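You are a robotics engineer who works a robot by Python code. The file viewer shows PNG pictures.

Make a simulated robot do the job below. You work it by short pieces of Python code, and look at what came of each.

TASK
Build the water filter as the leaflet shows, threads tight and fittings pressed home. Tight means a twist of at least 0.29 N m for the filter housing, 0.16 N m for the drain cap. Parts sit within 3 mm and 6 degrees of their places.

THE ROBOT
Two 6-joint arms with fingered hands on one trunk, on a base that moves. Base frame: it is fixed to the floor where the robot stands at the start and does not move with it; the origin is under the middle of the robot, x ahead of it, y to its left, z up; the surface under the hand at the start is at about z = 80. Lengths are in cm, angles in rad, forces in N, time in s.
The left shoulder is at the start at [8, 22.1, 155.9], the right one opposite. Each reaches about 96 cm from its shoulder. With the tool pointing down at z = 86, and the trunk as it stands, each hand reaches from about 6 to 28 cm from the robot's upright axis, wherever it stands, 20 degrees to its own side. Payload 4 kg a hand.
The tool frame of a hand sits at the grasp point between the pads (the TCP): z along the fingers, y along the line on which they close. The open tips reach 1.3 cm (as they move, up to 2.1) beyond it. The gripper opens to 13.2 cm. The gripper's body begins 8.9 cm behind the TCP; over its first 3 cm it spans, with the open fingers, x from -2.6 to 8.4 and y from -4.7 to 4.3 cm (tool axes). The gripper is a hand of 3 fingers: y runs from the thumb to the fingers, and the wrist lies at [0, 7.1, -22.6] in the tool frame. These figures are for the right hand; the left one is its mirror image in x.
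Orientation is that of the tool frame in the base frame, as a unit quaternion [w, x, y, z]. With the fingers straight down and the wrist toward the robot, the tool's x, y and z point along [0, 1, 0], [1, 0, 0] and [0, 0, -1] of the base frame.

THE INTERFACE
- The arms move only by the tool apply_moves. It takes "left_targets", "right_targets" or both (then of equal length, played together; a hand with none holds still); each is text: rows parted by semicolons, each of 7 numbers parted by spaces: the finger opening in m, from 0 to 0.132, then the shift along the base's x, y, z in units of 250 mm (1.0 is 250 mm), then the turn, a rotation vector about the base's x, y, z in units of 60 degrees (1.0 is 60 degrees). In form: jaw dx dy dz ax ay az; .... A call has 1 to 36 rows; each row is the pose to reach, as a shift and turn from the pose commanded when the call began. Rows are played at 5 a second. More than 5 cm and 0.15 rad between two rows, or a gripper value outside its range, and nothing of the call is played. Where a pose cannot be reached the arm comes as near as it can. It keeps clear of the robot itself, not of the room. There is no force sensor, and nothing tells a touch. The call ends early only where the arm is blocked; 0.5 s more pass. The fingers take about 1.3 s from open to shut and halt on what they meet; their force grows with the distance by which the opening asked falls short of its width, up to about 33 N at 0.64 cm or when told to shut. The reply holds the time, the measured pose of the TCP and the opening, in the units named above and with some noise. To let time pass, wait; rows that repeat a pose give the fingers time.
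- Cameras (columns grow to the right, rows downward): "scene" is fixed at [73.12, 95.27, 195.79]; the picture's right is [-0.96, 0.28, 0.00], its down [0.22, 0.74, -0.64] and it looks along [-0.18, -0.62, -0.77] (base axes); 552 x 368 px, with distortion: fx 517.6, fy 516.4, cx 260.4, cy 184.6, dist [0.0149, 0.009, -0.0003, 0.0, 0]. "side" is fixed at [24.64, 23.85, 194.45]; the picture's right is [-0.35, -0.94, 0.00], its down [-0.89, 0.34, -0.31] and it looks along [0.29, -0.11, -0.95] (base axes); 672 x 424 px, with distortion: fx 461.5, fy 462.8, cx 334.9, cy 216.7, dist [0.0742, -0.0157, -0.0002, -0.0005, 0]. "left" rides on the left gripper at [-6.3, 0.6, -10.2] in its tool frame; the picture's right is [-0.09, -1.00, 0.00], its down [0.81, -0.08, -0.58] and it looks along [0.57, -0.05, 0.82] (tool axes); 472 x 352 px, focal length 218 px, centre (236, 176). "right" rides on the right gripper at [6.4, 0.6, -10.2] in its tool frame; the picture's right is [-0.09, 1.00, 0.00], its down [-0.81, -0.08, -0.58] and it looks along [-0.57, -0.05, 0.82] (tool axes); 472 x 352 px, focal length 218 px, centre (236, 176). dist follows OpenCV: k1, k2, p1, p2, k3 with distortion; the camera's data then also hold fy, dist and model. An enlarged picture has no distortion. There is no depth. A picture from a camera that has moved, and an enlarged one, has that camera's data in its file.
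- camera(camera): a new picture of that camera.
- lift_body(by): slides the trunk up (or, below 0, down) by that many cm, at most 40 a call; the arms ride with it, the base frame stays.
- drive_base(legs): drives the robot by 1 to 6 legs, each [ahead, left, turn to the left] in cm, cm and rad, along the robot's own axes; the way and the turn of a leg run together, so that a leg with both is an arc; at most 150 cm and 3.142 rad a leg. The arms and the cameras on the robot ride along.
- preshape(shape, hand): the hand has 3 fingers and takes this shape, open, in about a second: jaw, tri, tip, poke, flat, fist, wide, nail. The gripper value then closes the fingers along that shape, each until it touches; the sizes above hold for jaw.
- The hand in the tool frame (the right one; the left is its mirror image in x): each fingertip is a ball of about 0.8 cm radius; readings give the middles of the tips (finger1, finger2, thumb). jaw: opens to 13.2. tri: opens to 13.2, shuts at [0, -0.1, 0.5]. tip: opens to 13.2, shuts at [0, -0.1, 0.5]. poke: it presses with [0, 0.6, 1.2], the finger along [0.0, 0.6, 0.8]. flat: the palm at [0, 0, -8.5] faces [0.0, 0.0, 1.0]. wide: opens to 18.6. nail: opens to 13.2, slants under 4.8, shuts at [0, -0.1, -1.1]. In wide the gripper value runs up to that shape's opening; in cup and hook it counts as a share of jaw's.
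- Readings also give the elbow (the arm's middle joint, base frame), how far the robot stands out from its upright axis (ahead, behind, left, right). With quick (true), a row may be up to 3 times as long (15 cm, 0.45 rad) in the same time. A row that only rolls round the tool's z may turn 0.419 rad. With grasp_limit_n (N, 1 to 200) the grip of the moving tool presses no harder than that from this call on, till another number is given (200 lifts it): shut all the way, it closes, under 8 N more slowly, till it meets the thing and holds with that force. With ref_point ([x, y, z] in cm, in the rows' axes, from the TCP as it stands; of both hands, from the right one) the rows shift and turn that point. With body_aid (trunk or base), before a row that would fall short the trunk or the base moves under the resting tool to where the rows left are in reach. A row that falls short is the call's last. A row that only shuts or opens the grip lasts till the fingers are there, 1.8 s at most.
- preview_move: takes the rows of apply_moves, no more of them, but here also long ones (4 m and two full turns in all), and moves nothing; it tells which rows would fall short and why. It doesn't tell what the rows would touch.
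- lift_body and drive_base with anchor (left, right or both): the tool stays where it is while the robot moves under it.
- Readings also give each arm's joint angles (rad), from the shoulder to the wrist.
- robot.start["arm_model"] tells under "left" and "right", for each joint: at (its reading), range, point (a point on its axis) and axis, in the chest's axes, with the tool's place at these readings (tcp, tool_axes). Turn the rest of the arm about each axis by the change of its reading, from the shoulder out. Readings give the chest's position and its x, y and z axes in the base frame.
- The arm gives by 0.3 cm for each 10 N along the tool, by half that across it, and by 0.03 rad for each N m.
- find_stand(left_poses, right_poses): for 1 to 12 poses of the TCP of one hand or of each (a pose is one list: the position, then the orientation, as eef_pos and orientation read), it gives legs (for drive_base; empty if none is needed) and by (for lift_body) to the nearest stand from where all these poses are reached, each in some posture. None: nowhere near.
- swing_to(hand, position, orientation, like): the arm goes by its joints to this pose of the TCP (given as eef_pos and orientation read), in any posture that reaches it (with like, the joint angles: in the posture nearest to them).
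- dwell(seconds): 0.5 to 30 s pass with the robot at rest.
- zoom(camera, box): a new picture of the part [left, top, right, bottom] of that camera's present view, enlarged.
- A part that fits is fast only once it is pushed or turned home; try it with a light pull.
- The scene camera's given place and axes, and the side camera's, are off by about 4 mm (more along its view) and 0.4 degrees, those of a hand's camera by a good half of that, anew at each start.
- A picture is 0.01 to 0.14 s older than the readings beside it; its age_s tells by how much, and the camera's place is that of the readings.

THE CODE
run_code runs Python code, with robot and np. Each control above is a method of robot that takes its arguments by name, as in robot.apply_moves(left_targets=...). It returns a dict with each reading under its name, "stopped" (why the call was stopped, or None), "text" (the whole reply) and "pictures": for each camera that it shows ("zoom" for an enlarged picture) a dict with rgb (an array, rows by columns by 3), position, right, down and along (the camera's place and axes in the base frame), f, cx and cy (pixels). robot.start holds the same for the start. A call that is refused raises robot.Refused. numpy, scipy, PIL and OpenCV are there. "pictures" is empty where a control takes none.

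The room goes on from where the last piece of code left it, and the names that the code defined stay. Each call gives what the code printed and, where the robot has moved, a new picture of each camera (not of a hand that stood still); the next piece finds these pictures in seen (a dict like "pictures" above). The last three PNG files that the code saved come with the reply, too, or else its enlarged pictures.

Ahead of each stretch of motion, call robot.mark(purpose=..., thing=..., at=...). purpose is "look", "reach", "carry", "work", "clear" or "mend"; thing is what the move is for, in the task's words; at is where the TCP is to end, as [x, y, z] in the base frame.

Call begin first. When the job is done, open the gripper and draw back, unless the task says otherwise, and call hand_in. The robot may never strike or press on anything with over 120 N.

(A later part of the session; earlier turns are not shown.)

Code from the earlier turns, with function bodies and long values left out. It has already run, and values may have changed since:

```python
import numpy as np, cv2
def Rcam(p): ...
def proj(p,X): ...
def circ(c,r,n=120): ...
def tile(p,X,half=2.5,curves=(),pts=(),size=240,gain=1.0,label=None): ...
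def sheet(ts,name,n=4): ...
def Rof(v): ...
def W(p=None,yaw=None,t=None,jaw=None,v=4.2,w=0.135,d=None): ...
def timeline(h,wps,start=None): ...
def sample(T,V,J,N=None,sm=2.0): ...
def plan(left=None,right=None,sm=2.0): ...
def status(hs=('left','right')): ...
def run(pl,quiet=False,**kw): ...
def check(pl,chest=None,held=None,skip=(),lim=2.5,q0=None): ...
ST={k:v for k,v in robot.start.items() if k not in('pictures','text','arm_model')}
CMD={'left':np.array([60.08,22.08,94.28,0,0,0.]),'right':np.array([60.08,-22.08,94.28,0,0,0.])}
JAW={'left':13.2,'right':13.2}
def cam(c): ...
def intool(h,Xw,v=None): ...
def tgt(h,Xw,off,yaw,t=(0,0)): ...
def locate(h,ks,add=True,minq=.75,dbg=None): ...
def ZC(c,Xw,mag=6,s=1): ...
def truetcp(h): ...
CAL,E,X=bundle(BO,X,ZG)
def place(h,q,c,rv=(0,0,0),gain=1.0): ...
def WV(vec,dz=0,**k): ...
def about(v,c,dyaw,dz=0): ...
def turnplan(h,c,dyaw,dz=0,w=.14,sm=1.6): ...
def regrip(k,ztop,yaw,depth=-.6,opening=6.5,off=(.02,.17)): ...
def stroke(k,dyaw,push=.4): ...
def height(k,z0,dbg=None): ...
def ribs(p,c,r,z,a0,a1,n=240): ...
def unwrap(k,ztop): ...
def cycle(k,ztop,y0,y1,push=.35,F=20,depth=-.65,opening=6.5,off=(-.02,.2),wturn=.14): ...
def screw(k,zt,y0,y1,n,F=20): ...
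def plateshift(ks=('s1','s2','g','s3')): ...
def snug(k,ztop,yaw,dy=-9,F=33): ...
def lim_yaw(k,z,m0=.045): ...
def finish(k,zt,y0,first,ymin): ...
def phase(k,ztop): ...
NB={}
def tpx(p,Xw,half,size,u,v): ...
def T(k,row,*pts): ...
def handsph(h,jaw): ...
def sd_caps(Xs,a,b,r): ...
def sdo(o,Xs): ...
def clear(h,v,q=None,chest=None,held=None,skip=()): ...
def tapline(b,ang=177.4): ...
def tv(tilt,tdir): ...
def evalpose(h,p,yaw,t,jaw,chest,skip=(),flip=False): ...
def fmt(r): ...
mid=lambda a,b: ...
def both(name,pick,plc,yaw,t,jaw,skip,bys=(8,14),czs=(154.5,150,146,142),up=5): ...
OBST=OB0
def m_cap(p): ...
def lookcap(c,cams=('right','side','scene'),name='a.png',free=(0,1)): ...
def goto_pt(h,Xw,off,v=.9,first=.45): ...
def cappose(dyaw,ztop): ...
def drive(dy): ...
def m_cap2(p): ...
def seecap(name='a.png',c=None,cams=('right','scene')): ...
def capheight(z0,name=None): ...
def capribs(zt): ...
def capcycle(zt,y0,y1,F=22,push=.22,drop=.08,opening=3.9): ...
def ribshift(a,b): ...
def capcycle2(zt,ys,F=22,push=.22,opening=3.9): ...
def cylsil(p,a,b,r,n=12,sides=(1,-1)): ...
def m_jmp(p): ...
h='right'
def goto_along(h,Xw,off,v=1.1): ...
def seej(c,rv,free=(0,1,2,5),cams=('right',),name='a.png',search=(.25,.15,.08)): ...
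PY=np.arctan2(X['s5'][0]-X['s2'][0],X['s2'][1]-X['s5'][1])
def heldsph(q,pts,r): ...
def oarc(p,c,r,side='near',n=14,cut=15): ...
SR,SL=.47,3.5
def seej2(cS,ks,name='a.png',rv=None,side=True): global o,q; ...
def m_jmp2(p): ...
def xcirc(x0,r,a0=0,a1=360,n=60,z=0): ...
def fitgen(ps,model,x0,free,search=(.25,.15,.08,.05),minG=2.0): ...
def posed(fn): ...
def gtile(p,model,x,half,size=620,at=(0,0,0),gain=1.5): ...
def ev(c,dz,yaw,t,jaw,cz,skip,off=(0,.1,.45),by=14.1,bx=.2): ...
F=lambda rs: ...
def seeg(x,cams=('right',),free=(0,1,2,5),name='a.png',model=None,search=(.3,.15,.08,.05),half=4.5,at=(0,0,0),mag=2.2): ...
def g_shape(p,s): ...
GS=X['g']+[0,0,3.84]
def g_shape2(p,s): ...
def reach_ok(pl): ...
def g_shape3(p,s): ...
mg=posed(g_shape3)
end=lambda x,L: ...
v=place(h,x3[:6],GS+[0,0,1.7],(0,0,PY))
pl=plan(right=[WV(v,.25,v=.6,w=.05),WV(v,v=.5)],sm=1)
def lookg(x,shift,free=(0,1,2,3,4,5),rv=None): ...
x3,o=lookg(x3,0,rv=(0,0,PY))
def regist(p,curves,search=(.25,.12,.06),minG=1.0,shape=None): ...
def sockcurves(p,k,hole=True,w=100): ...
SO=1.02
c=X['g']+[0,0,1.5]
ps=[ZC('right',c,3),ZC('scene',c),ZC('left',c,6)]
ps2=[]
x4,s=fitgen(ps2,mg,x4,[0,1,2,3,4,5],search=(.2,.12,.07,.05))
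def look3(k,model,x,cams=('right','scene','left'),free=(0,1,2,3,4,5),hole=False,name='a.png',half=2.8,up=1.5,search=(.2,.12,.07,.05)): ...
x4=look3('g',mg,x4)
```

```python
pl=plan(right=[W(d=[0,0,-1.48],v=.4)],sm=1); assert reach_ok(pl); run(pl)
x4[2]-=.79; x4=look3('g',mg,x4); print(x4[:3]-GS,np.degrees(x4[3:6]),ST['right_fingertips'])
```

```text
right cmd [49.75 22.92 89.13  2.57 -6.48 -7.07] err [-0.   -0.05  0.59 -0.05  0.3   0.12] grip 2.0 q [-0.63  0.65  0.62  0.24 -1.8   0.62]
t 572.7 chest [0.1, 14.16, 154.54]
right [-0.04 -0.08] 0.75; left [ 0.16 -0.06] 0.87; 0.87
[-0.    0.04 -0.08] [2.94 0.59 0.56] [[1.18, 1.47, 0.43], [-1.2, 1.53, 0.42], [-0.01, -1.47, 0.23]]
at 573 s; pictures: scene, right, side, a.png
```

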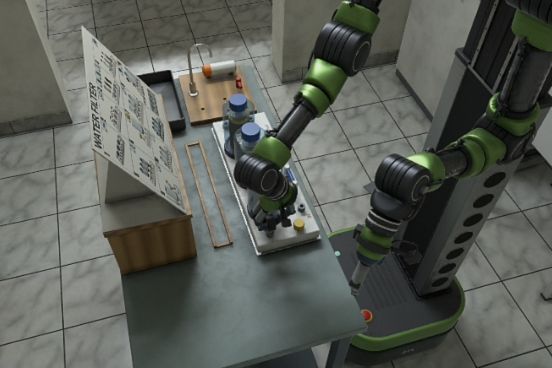

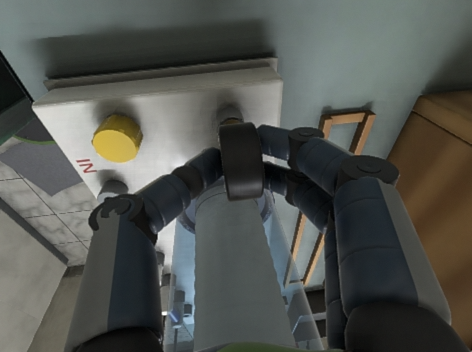

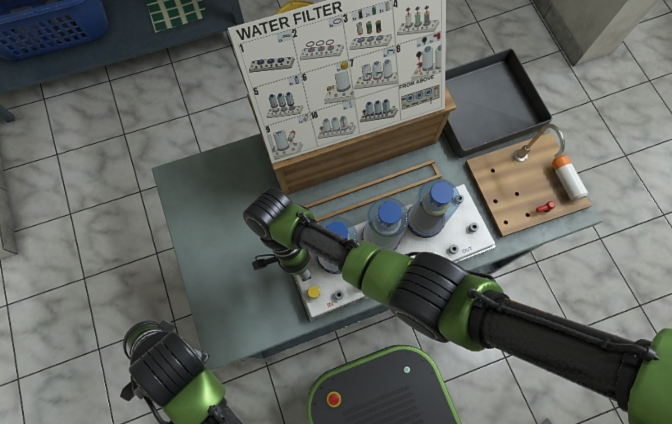

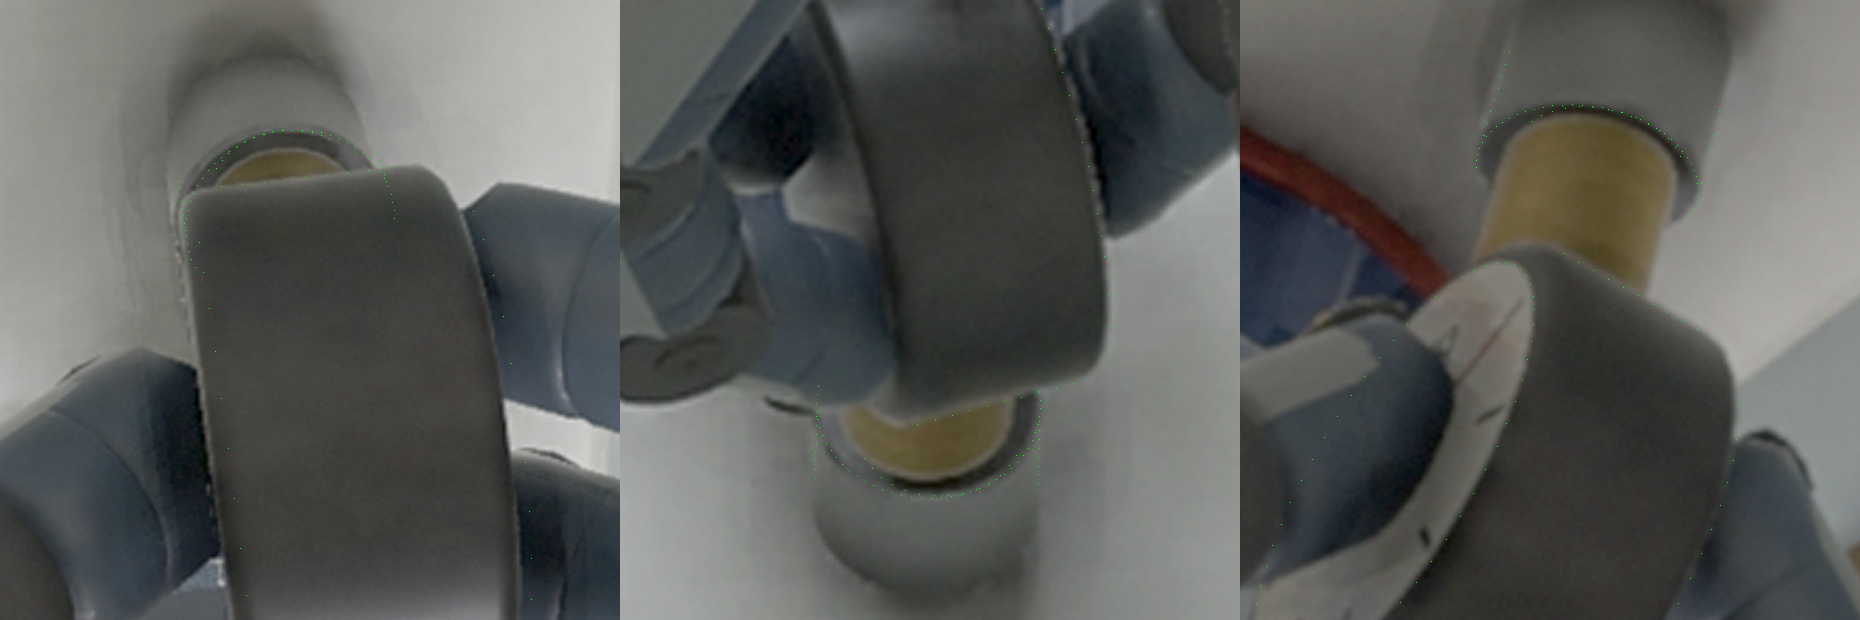

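```python
run(plan(right=[W(d=[0,0,.88],v=.5)],sm=1))
x4[3]=0; x4=look3('g',mg,x4,name='b.png'); print(x4[:3]-GS,np.degrees(x4[3:6]),truetcp(h)-CMD[h][:3])
c=np.array([41.72,-38.8,84]); VP=[ZC('side',c),ZC('scene',c),NB['valve'][2]]
sheet([tile(p,c,3.6,size=620,gain=1.8) for p in VP],'a.png',3)
```

```text
right cmd [49.75 22.92 90.01  2.57 -6.48 -7.07] err [ 0.05 -0.01 -0.13  0.03  0.14  0.28] grip 1.98 q [-0.63  0.63  0.65  0.24 -1.83  0.62]
t 573.7 chest [0.28, 14.32, 154.39]
right [-0.02 -0.11] 0.92; left [0.13 0.18] 0.75; 0.87
[-0.05  0.09  0.01] [3.09 0.25 1.  ] [-0.04 -0.06 -0.11]
at 574 s; pictures: scene, side, b.png, a.png
```

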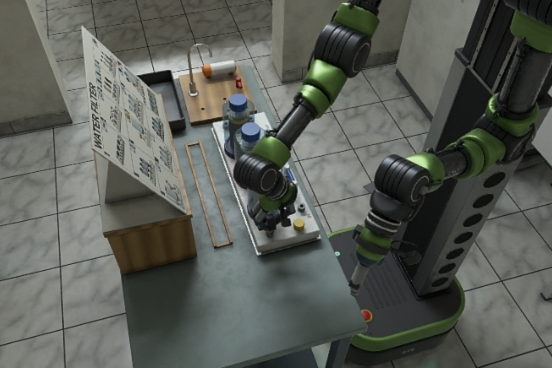

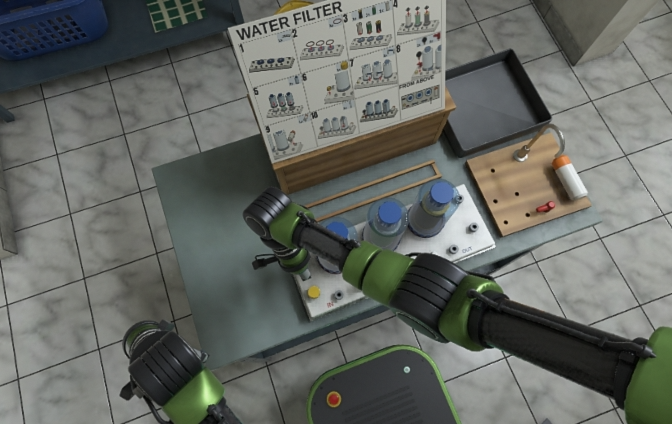

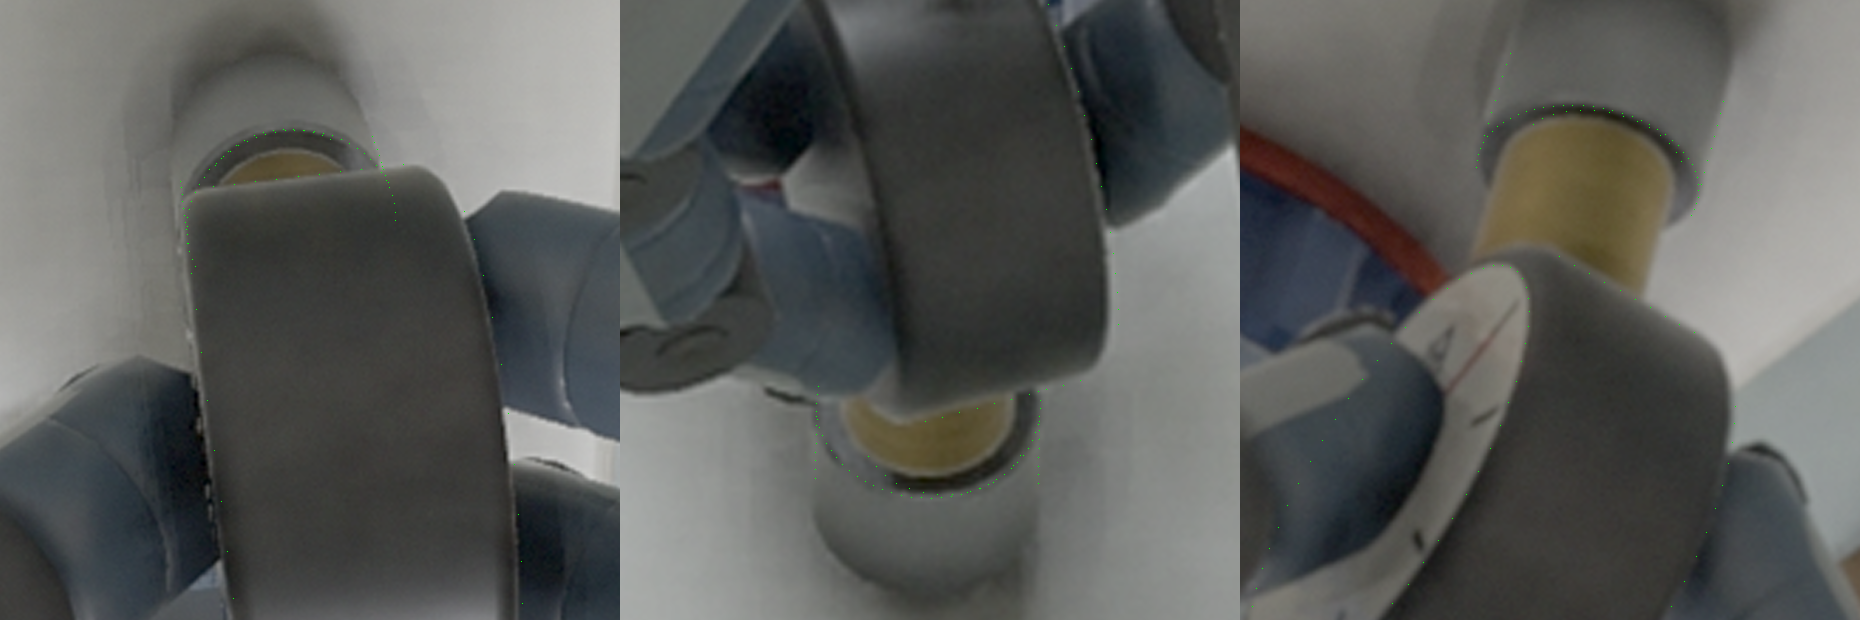

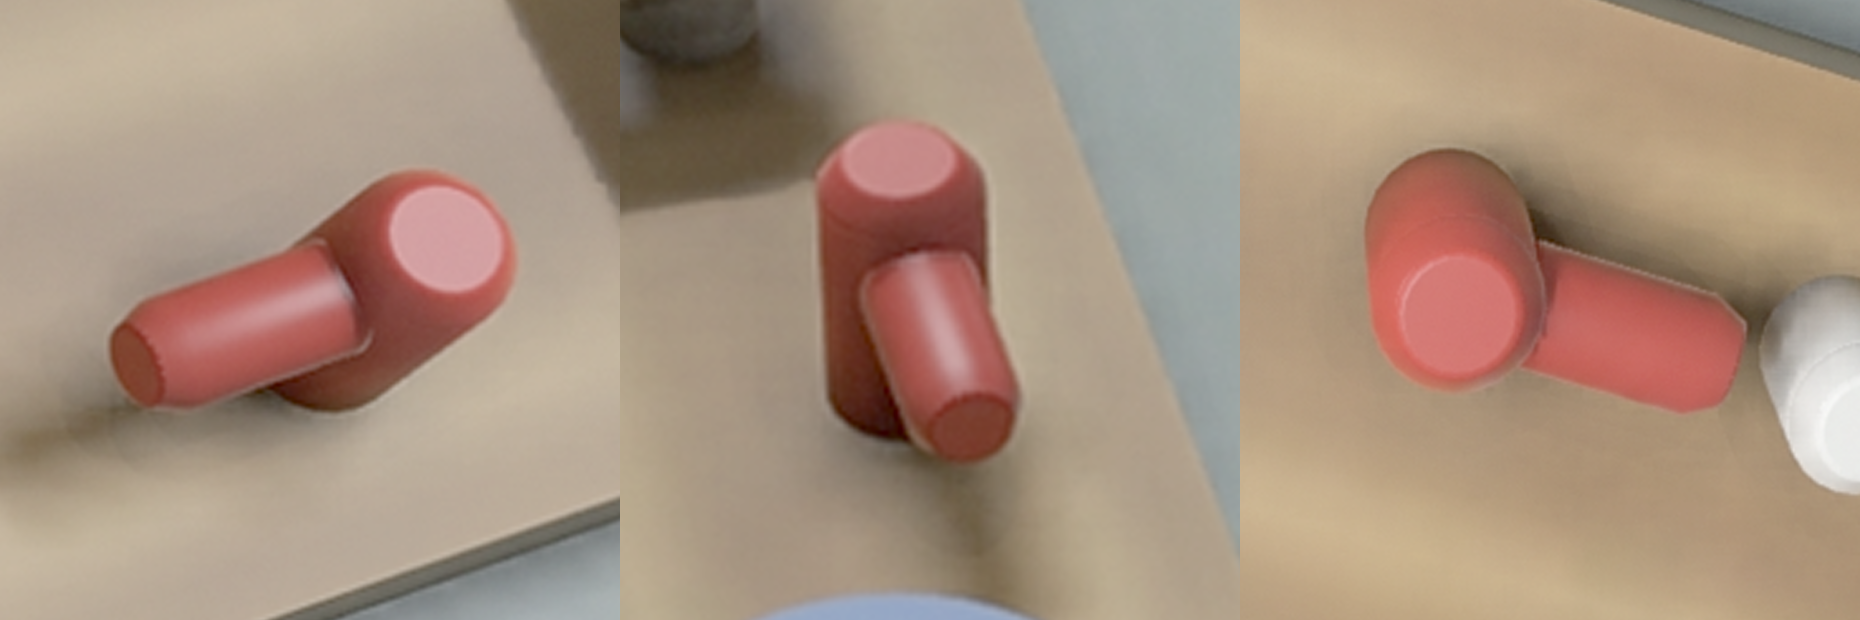

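```python
def ycirc(y0,r,z=0,n=40,a0=0,a1=360):
    a=np.radians(np.linspace(a0,a1,n)); return np.c_[r*np.cos(a),np.full(n,y0),z+r*np.sin(a)]
VSTEM=False
def v_shape(p,s):
    rt,zt,rb,rs,ye,re,zb,zs=s; cp=p['position']; D=np.linalg.norm(cp)
    o=[circ([0,0,zt],rt,40)]+cylsil(p,[0,0,.5],[0,0,-1.6],rb,14)+cylsil(p,[0,1.2,0],[0,2.8,0],rs,12)
    if cp[1]/D>.3 and cp[1]>5: o.append(ycirc(ye,re))
    if VSTEM and D>20: o+=cylsil(p,[0,0,-2.8],[0,0,-3.1],SR,5)+[oarc(p,[0,0,-zs],SR-.05,n=14,cut=25)]
    return o
mv=posed(v_shape)
xv,s=fitgen(VP,mv,[41.70,-39.97,83.98,0,0,-.02,.68,1.34,.97,.7,3.33,.48,2.05,3.42],[0,1,2,5,6,7,8,9,10,11]); print(np.round(xv,3),np.degrees(xv[5]),s)
sheet([gtile(p,mv,xv,3.6,at=(0,1,0)) for p in VP],'a.png',3)
OBST['G']=('box',[48.7,20.4,85.5],[50.8,24.85,91.6])
VC=xv[:3].copy(); VS=X['s1']+[0,0,2.08]
for yaw in(0,-15,-25):
    s='yaw %d'%yaw
    for tl in(10,14,18,22,26):
        t=tv(tl,180+yaw)
        a=[ev(VC,dz,yaw,t,3,154.4,('valve',)) for dz in(0,4)]; b=[ev(VS,dz,yaw+2,t,3,154.4,('valve','s1')) for dz in(0,2.4)]
        s+=' | %d: %s %s %s'%(tl,F(a),F(b),'' if b[0] is None else '%.1f %s'%b[0][1:3])
    print(s)
```

```text
[ 41.71 -39.95  83.98   0.     0.    -0.02   0.66   1.31   0.99   0.7    3.34   0.51   2.05   3.42] -1.2728197105207844 0.92
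yaw 0 | 10: 0.17 0.01 0.7 H1 | 14: 0.21 0.06 0.9 H1 | 18: 0.25 0.11 1.2 H1 | 22: 0.30 0.16 1.5 H1 | 26: 0.35 0.22 1.9 H1
yaw -15 | 10: 0.11 0.09 0.9 H1 | 14: 0.14 0.14 1.2 H1 | 18: 0.19 0.18 1.5 H1 | 22: 0.24 0.23 1.8 H1 | 26: 0.30 0.27 2.1 H1
yaw -25 | 10: 0.08 0.16 0.8 H1 | 14: 0.12 0.20 1.1 H1 | 18: 0.16 0.24 1.4 H1 | 22: 0.22 0.27 1.7 H1 | 26: 0.28 0.31 2.0 H1
at 574 s; pictures: a.png
```

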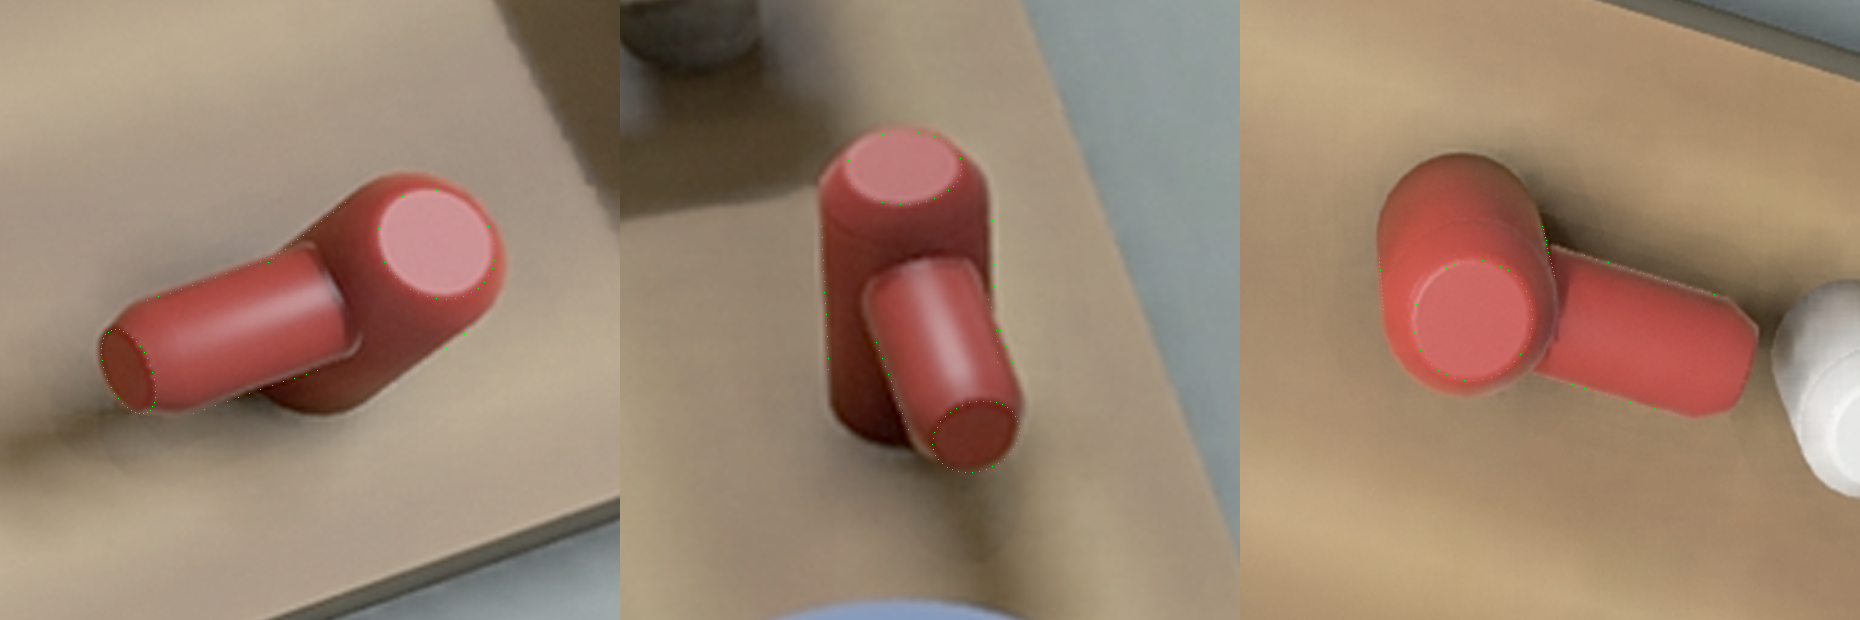

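```python
YV=-26.; TV=tv(15,180+YV); offV=np.array([0,.3,.35]); VG=VC+[0,0,.12]
pg=tgt(h,VG,offV,YV,TV); zt=Rof([0,0,0,YV,*TV])[:,2]; ph=pg-zt*3.9
c0=CMD[h].copy(); c0[2]-=.15; st=np.r_[c0,3.3]
wps=[W(c0[:3]+[0,1.6,2.2],t=(-7,-10),v=1.8),W(c0[:3]+[-.8,3.2,3.6],t=(-7,-15),v=2.2),W([43,26,93.5],1,(-6,-21),v=3.5),W([37,21.5,93],0,(-3,-25),jaw=2.9),W([36.3,8,92.8],-2,(0,-26)),W([36.8,-15,92.5],-8,(-2,-25)),W([38.5,-32,90.3],-20,(-5,-19)),W(ph+[-.6,1.2,.8],YV,TV+[0,-1],v=3.3),W(ph,YV,TV,v=2)]
pl={h:sample(*timeline(h,wps,st))}; check(pl); print(reach_ok(pl)); print([round(clear(h,v)[0]['G'][0],2) for v in pl[h][:7]])
```

```text
right rows 24 ikerr 0.00 margin 0.07 (row 18 joint 4) maxdq 0.19 qend [ 0.76  0.24  1.22 -0.14 -1.89 -0.32] {'valve': (1.8, 23, 20), 'G': (0.4, 1, 20)}
arm-arm 10.8
True
[np.float64(0.45), np.float64(0.45), np.float64(0.73), np.float64(1.25), np.float64(2.22), np.float64(5.09), np.float64(7.84)]
at 574 s; pictures: scene, side
```

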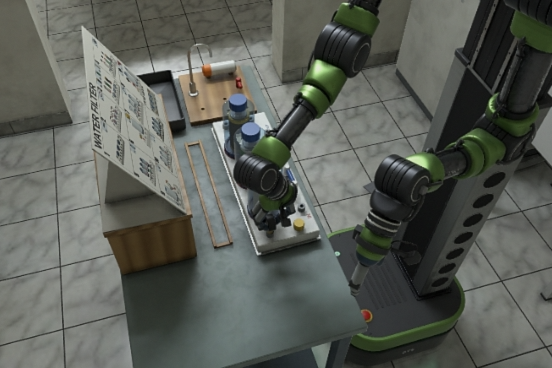

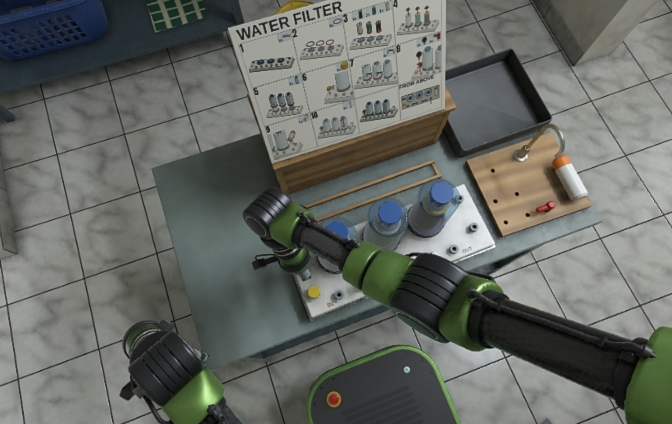

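```python
robot.mark(purpose='clear',thing='gauge',at=list(np.round(c0[:3]+[-.8,3.2,3.6],1)))
run({h:np.array([st])},quiet=True)
robot.mark(purpose='reach',thing='valve',at=list(np.round(pg,1)))
run(pl)
x1,o=seeg(xv,model=mv,half=3.6,at=(0,1,0)); print(x1[:3]-VC)
def g_seat(p,s):
    o=g_shape3(p,s); return o[:-1]
mgs=posed(g_seat); x4[3:5]=0
ps=[ZC('scene',GS),ZC('side',GS),regist(ZC('left',GS,6),sockcurves(cam('left'),'g',False,80))[0]]
xs,s=fitgen(ps,mgs,np.r_[GS,0,0,PY,x4[6:]],[0,1,2,4,5]); print('gauge',xs[:3]-GS,np.degrees(xs[3:6]-[0,0,PY]),s)
sheet([gtile(p,mgs,xs,4.5,at=(0,0,-1.5)) for p in ps],'b.png',3)
```

```text
right cmd [ 40.46 -39.34  88.13 -26.    -6.58 -13.48] err [-0.03 -0.21  0.1   0.21  0.46 -0.12] grip 2.99 q [ 0.77  0.23  1.25 -0.13 -1.89 -0.34]
t 580.3 chest [0.3, 14.05, 154.54]
pose [ 41.72 -39.92  84.33] [ 0.    0.   -0.87] 0.92 in tool [0.37 0.38 4.26] tcp-cmd [-0.23 -0.26  0.22]
[0.01 0.03 0.35]
gauge [ 0.02 -0.04 -0.23] [0.   0.17 0.09] 0.83
at 580 s; pictures: scene, right, side, a.png, b.png
```

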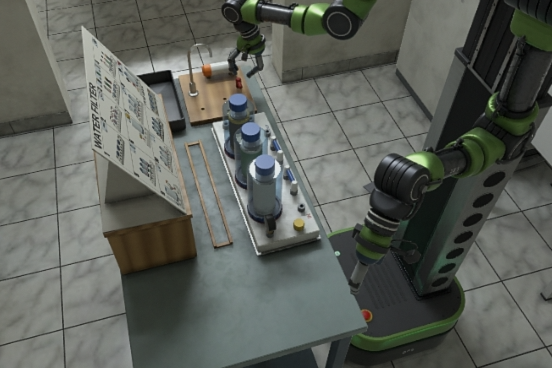

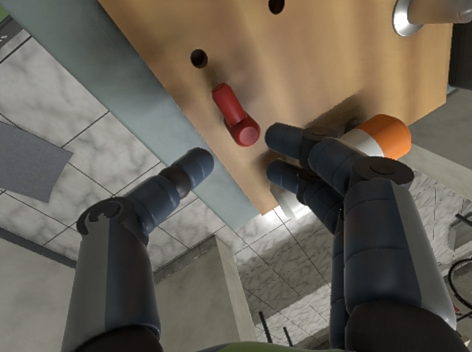

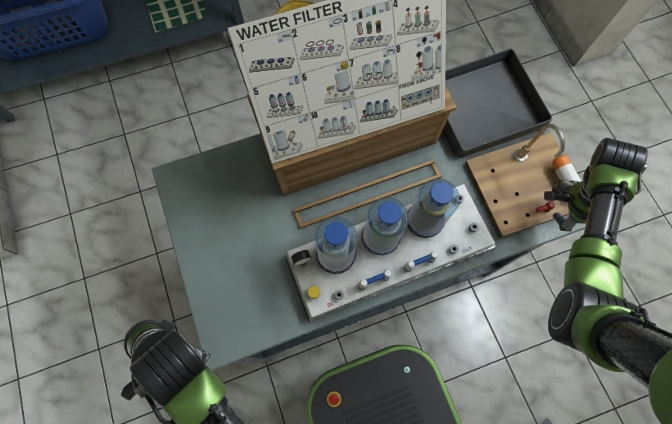

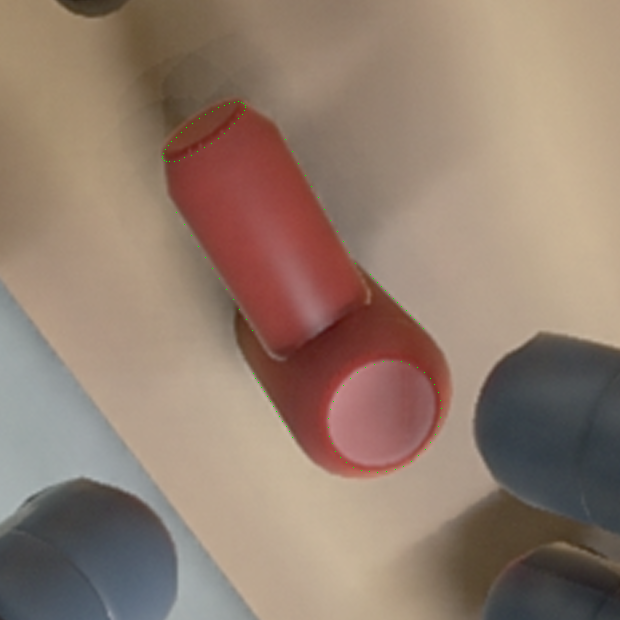

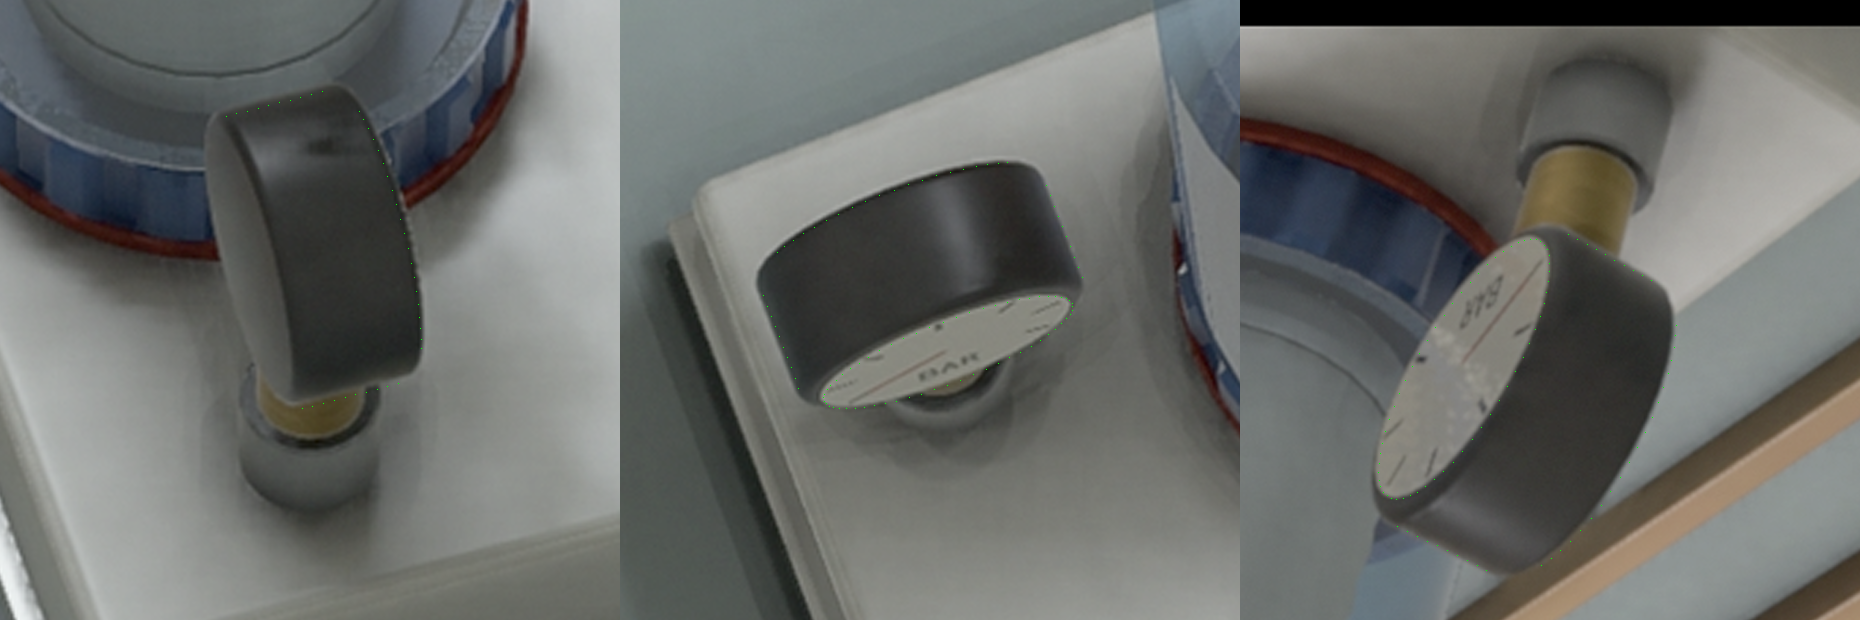

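```python
def lateral(model,x,mag=2.2,at=(0,0,0),name=None,half=3.6):
    p=ZC('right',x[:3]+np.array(at),mag); p2,sh,s=regist(p,model(p,x),search=(.4,.2,.1,.06),minG=2); Rc=Rcam(p); d=Rc[:,0]*sh[0]+Rc[:,1]*sh[1]
    o=intool(h,x[:3]+d,np.r_[truetcp(h),CMD[h][3:]]); print('seen shift',d,s,'in tool',o,'by cmd',intool(h,x[:3],CMD[h]))
    if name: sheet([gtile(p2,model,x,half,at=at)],name,1)
    return d,o
d,o=lateral(mv,xv,at=(0,1,0))
goto_along(h,VG+d,offV)
d,o=lateral(mv,xv,at=(0,1,0),name='a.png'); print('grip point',o+np.array([0,0,.12])@Rof(CMD[h]),'want',offV)
```

```text
seen shift [ 0.02 -0.05  0.04] 0.91 in tool [0.29 0.34 4.58] by cmd [0.   0.27 4.37]
seen shift [-0.04  0.03 -0.01] 0.93 in tool [-0.16  0.3   0.28] by cmd [-0.29  0.19  0.25]
grip point [-0.16  0.33  0.17] want [0.   0.3  0.35]
at 582 s; pictures: scene, right, side, a.png
```

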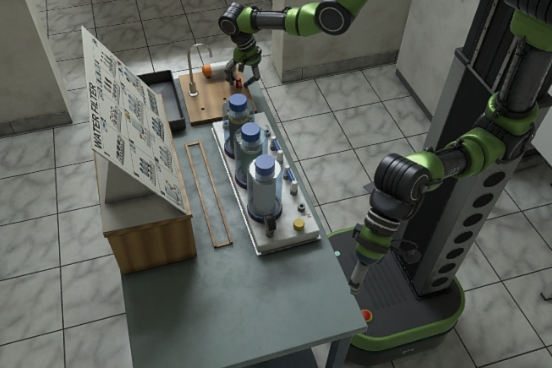

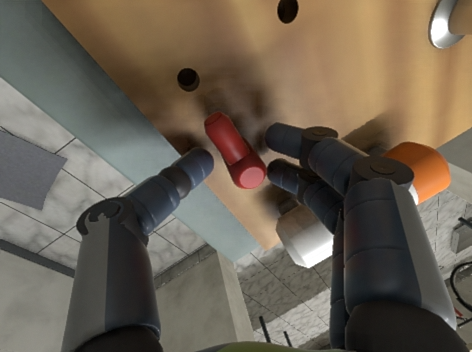

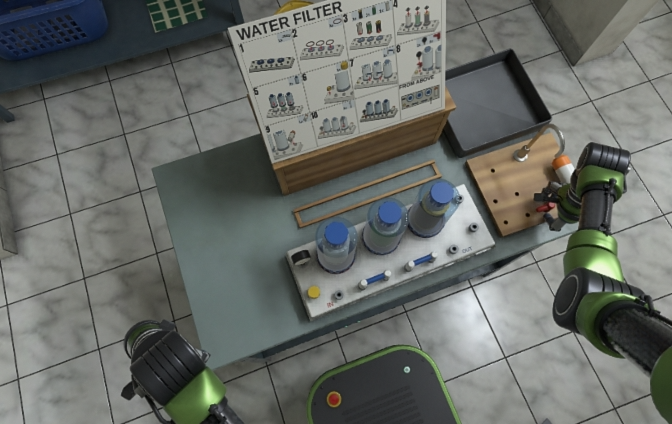

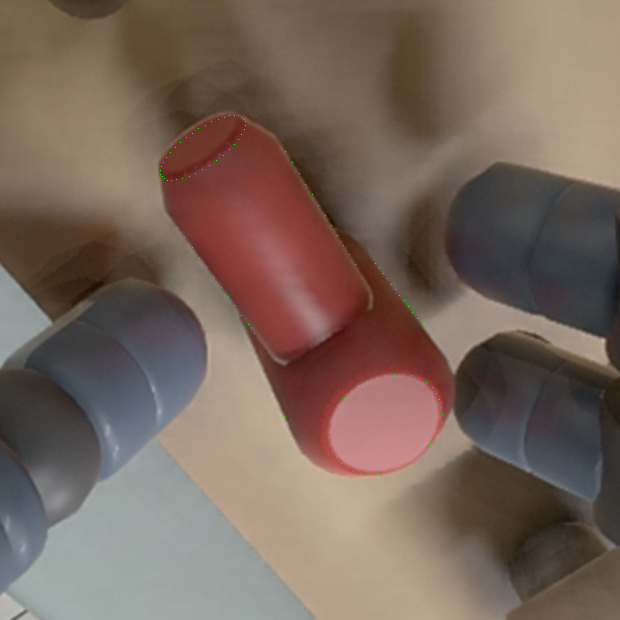

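```python
v=CMD[h].copy(); v[:3]+=Rof(v)@np.array([-.16,.03,-.12])
run({h:np.array([np.r_[v,JAW[h]],np.r_[v,0]])},quiet=True,grasp_limit_n=28)
x1,o=seeg(xv,cams=('right','side','scene'),model=mv,half=3.6,at=(0,1,0),free=(0,1,2,3,4,5)); print(x1[:3]-VC); status(); print(ST['right_fingertips'])
```

```text
pose [ 41.6  -39.91  84.02] [-0.38 -1.08 -3.  ] 0.81 in tool [-0.13  0.    0.37] tcp-cmd [ 0.03 -0.04  0.08]
[-0.11  0.04  0.04]
left cmd [  38.07   50.11  104.   -139.1     0.      0.  ] err [-0.02 -0.24 -0.29 -0.19  0.    0.  ] grip 7.24 q [ 0.36 -0.29  2.23 -0.23 -1.28 -2.8 ]
right cmd [ 41.54 -39.71  84.3  -26.    -6.58 -13.48] err [-0.08 -0.02  0.    0.21  0.46 -0.12] grip 1.42 q [ 0.75  0.3   1.03 -0.12 -1.75 -0.3 ]
t 583.8 chest [0.31, 14.06, 154.54]
[[1.16, 1.12, 0.5], [-1.23, 1.51, 0.5], [0.0, -1.74, 0.37]]
at 584 s; pictures: scene, right, side, a.png
```

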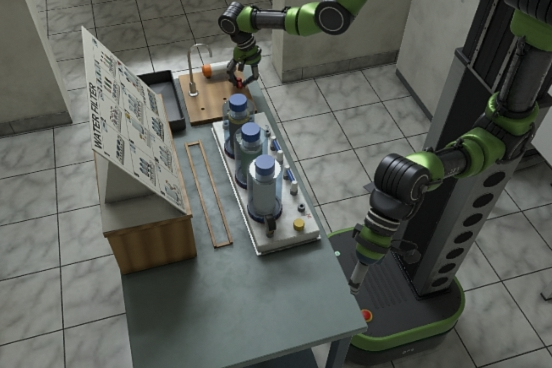

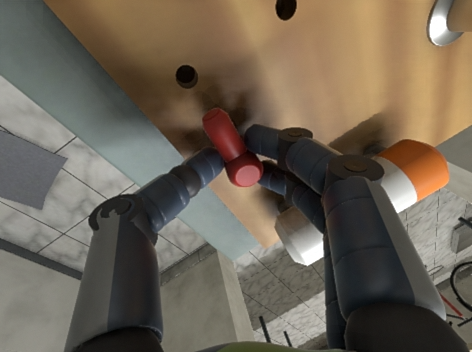

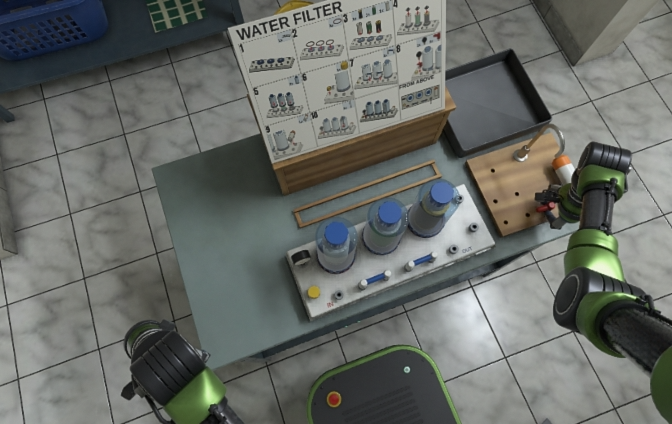

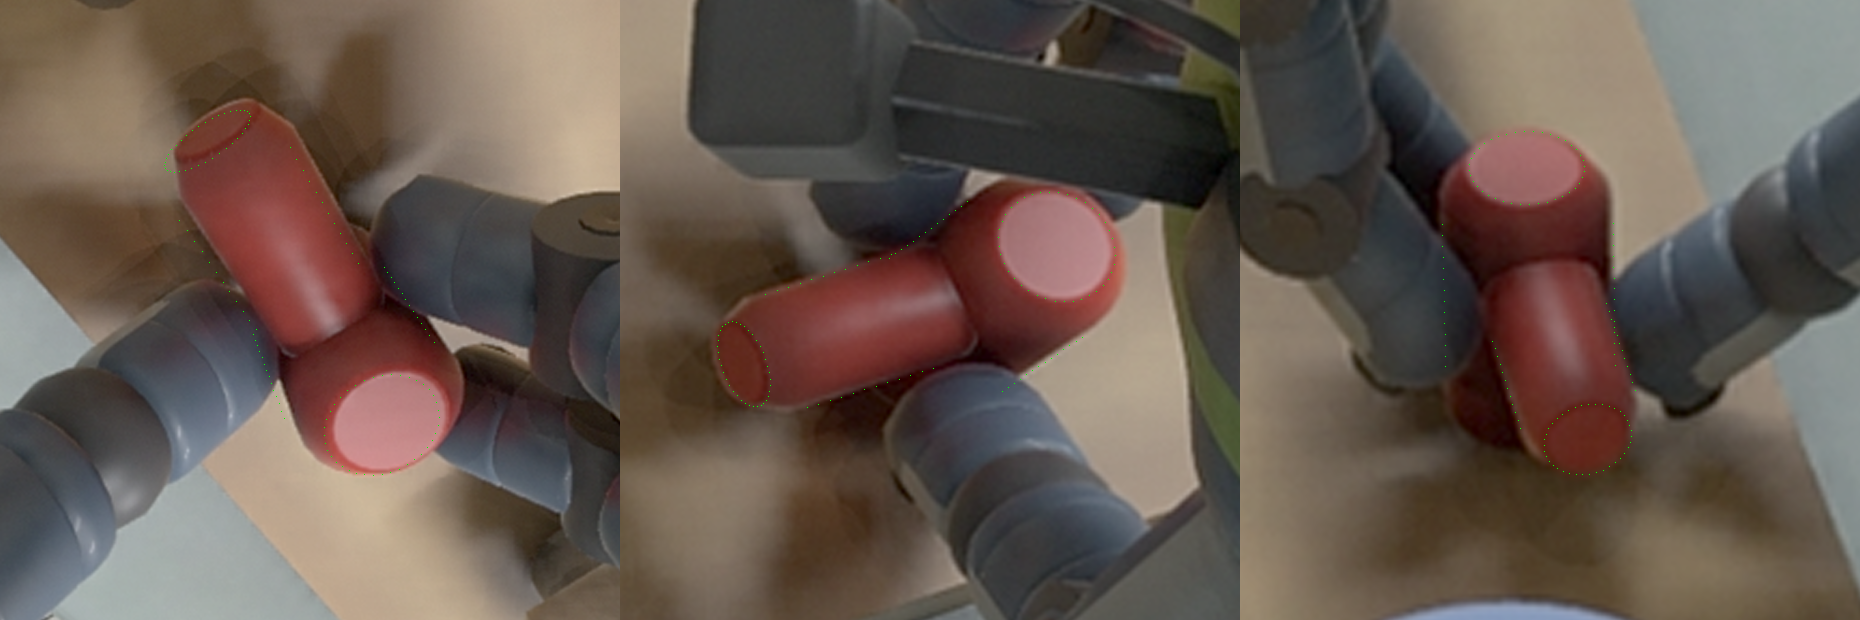

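```python
OBST.pop('valve',None)
HV=heldsph(x1[:6],[[0,0,.3],[0,0,-1.1],[0,0,-2.95],[0,1.5,0],[0,2.7,0]],np.array([1,1,.5,.7,.7]))
qq=x1[:6].copy(); qq[:3]-=truetcp(h)-CMD[h][:3]
vh=place(h,qq,VS+[0,0,2.4],(0,0,PY)); print(vh); c0=CMD[h].copy()
wps=[W(d=[.05,0,.8],v=.7),W(d=[0,0,1.3],v=1.1),W(c0[:3]+[-.4,.3,4.0],t=TV+[0,-2],v=2.2),W([38,-29,91.5],-20,(-5,-23),v=3.8),W([35.8,-14,92.7],-14,(-3,-26)),W([35.4,8,92.7],-17,(-4,-24)),W([36,15,92],-20,(-5,-19),v=3.3),W(vh[:3]+[-1,-.2,.7],vh[3],vh[4:6]+[0,-1],v=2.6),WV(vh,v=1.4)]
pl=plan(right=wps); check(pl,held=HV,lim=3); print(reach_ok(pl))
```

```text
[ 39.15  17.28  90.39 -21.86  -5.26 -12.83]
right rows 22 ikerr 0.00 margin 0.09 (row 6 joint 4) maxdq 0.18 qend [-0.65  0.08  1.5   0.4  -1.81  1.08] {'table': (0.6, 0, 40), 'plate': (2.6, 21, 40), 'board': (-1.4, 0, 40), 's1': (1.0, 21, 40), 'H1': (2.2, 21, 4), 'J45': (2.2, 12, 40), 'J23': (2.1, 17, 40)}
arm-arm 19.4
True
at 584 s; pictures: scene, side
```

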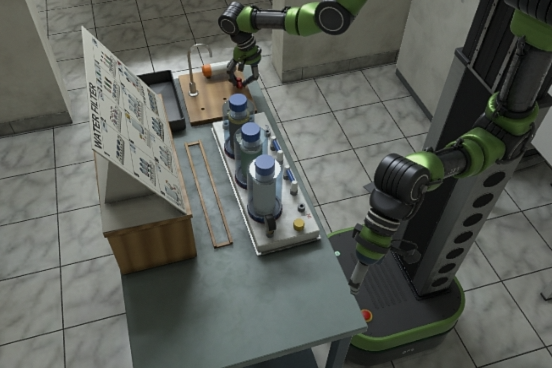

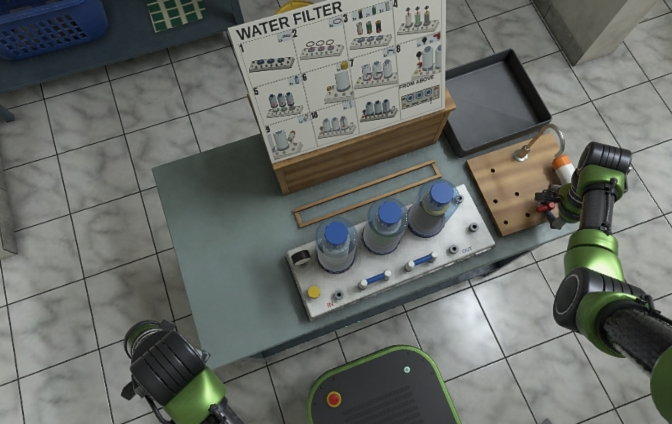

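```python
robot.mark(purpose='carry',thing='valve',at=list(np.round(vh[:3]-[0,0,2.3],1)))
run(pl); VSTEM=True
x2=np.r_[CMD[h][:3]+Rof(CMD[h])@intool(h,qq[:3],c0),0,0,PY,xv[6:]]
x2=look3('s1',mv,x2,hole=True,half=4,up=3,search=(.35,.2,.1,.06,.05)); print(x2[:3]-VS,np.degrees(x2[3:6]-[0,0,PY]),'end',end(x2,x2[13])-X['s1'],ST['right_fingertips'])
```

```text
right cmd [ 39.15  17.28  90.39 -21.86  -5.26 -12.83] err [ 0.06 -0.07  0.01 -0.15  0.07 -0.23] grip 1.51 q [-0.65  0.07  1.51  0.4  -1.81  1.08]
t 589.4 chest [0.23, 14.06, 154.49]
right [-0.3  -0.32] 0.79; left [-0.02  0.26] 0.86; 0.8
[0.06 0.27 2.84] [-0.74 -2.36  1.19] end [0.2  0.23 1.5 ] [[1.21, 0.84, 0.5], [-1.18, 1.32, 0.35], [0.04, -1.42, 0.16]]
at 589 s; pictures: scene, right, side, a.png
```

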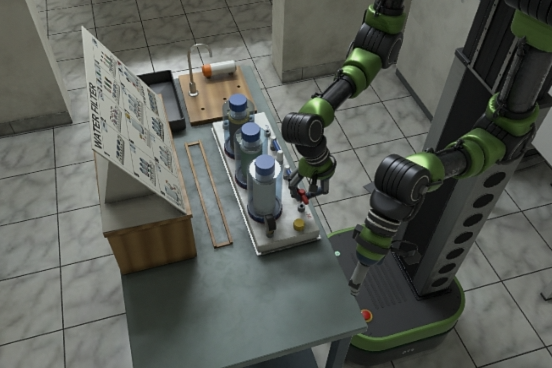

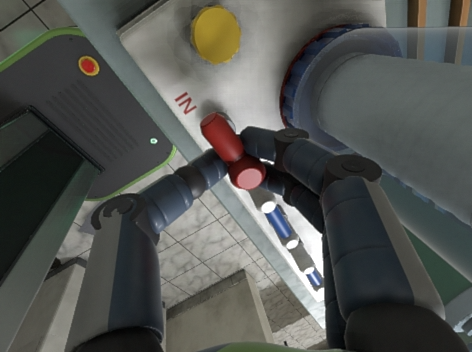

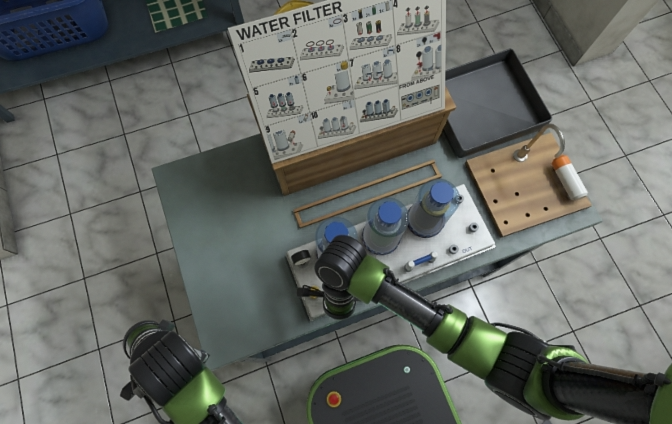

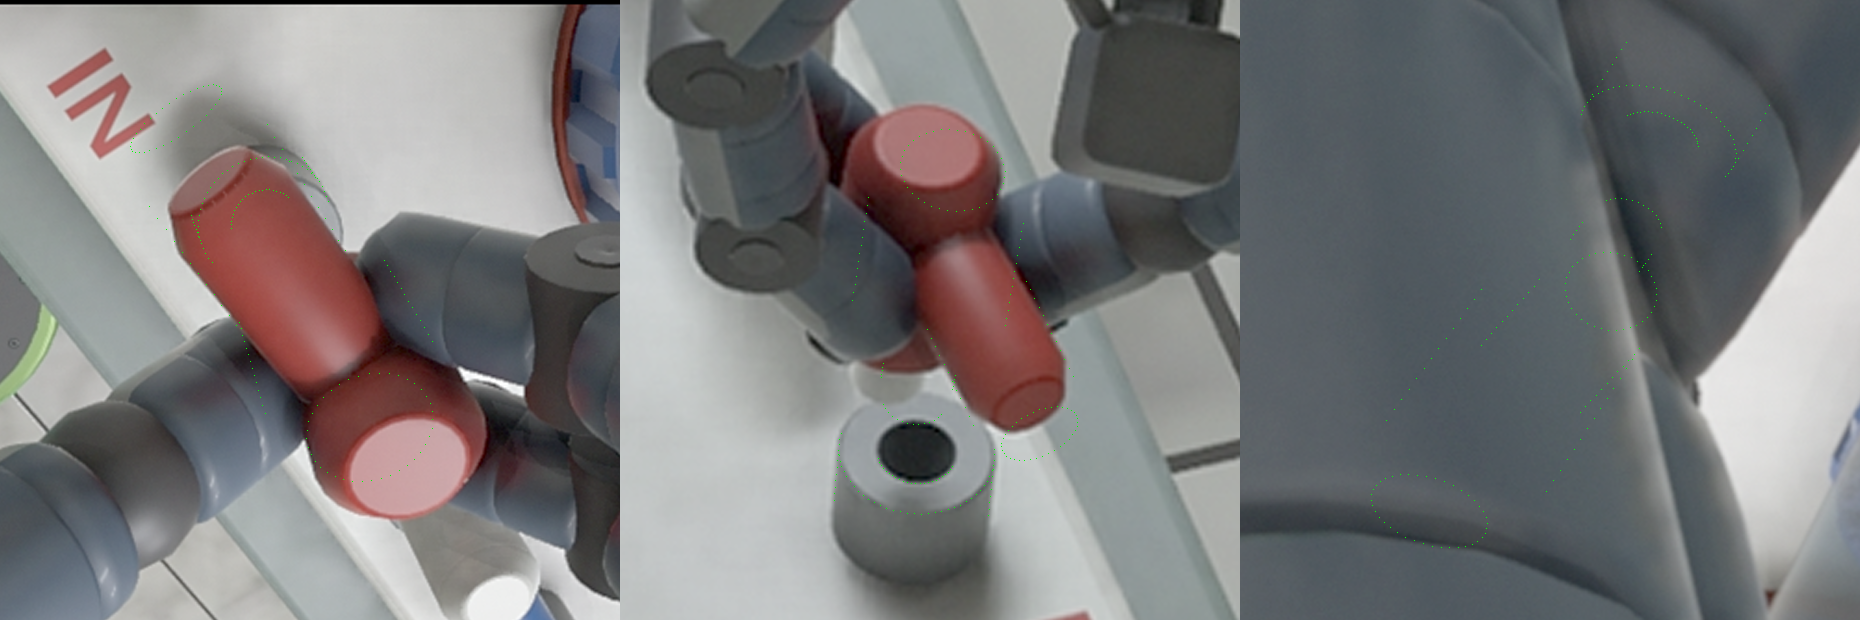

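```python
def camshift(items,cc='right',mag=4):
    """items: list of (centre, curves(p)); returns the camera's translation error"""
    ps=[]; 
    for c,fn in items:
        p=ZC(cc,np.array(c),mag); p['cv']=fn(p); ps.append(p)
    x,s=fitgen(ps,lambda p,x,xr=None:[cv+x for cv in p['cv']],[0,0,0],[0,1,2],search=(.35,.2,.1,.06)); 
    return -x,s,ps
def moved(p,d): p=dict(p); p['position']=p['position']+d; return p
CAPT=np.array([41.8,22.47,86.01]); E2=X['s2']+[0,0,2.19+.83+.1]
REF1=[(CAPT,lambda p:[circ(CAPT,1.305,60)]),(E2,lambda p:[circ(E2,.62,40)])]
d,s,ps=camshift(REF1); print(d,s,truetcp(h)+d-CMD[h][:3])
c=VS+[0,0,2.4]; pr=moved(ZC('right',c+[0,.8,0],2.2),d); pc=ZC('scene',c-[0,0,1])
best=None
for dx in(0,.3):
  for dy in(-.3,0):
    for dz in(0,.3):
        x,s=fitgen([pr,pc],mv,np.r_[c+[dx,dy,dz],0,np.radians(-2),PY,xv[6:]],[0,1,2,3,4,5],search=(.3,.2,.1,.06))
        sc=s; print(x[:3]-VS,np.degrees(x[3:6]-[0,0,PY]),s)
        if best is None or sc>best[0]: best=(sc,x)
x2=best[1]; print('end',end(x2,x2[13])-X['s1'])
sheet([gtile(pr,mv,x2,3.6,at=(0,1,0)),tile(pc,c-[0,0,1.5],3.6,curves=mv(pc,x2)+sockcurves(pc,'s1'),size=620,gain=1.5)]+[tile(moved(p,d),it[0],2,curves=p['cv'],size=620) for p,it in zip(ps,REF1)][1:],'a.png',3)
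```

```text
[0.09 0.01 0.15] 0.84 [ 0.06 -0.19  0.03]
[ 0.22 -0.18  2.8 ] [-0.18 -3.25  4.44] 0.79
[ 0.22 -0.18  2.8 ] [-0.19 -3.24  4.44] 0.81
[0.07 0.29 3.09] [ 2.39 -4.53 -1.27] 0.65
[ 0.21 -0.17  2.81] [-0.22 -2.72  4.12] 0.8
[ 0.23 -0.18  2.8 ] [-0.2  -3.27  4.46] 0.8
[ 0.23 -0.18  2.8 ] [-0.17 -3.25  4.43] 0.79
[ 0.41 -0.1   2.18] [-3.32  2.23  5.16] 0.65
[ 0.22 -0.18  2.8 ] [-0.17 -3.22  4.4 ] 0.79
end [ 0.42 -0.18  1.47]
at 589 s; pictures: a.png
```

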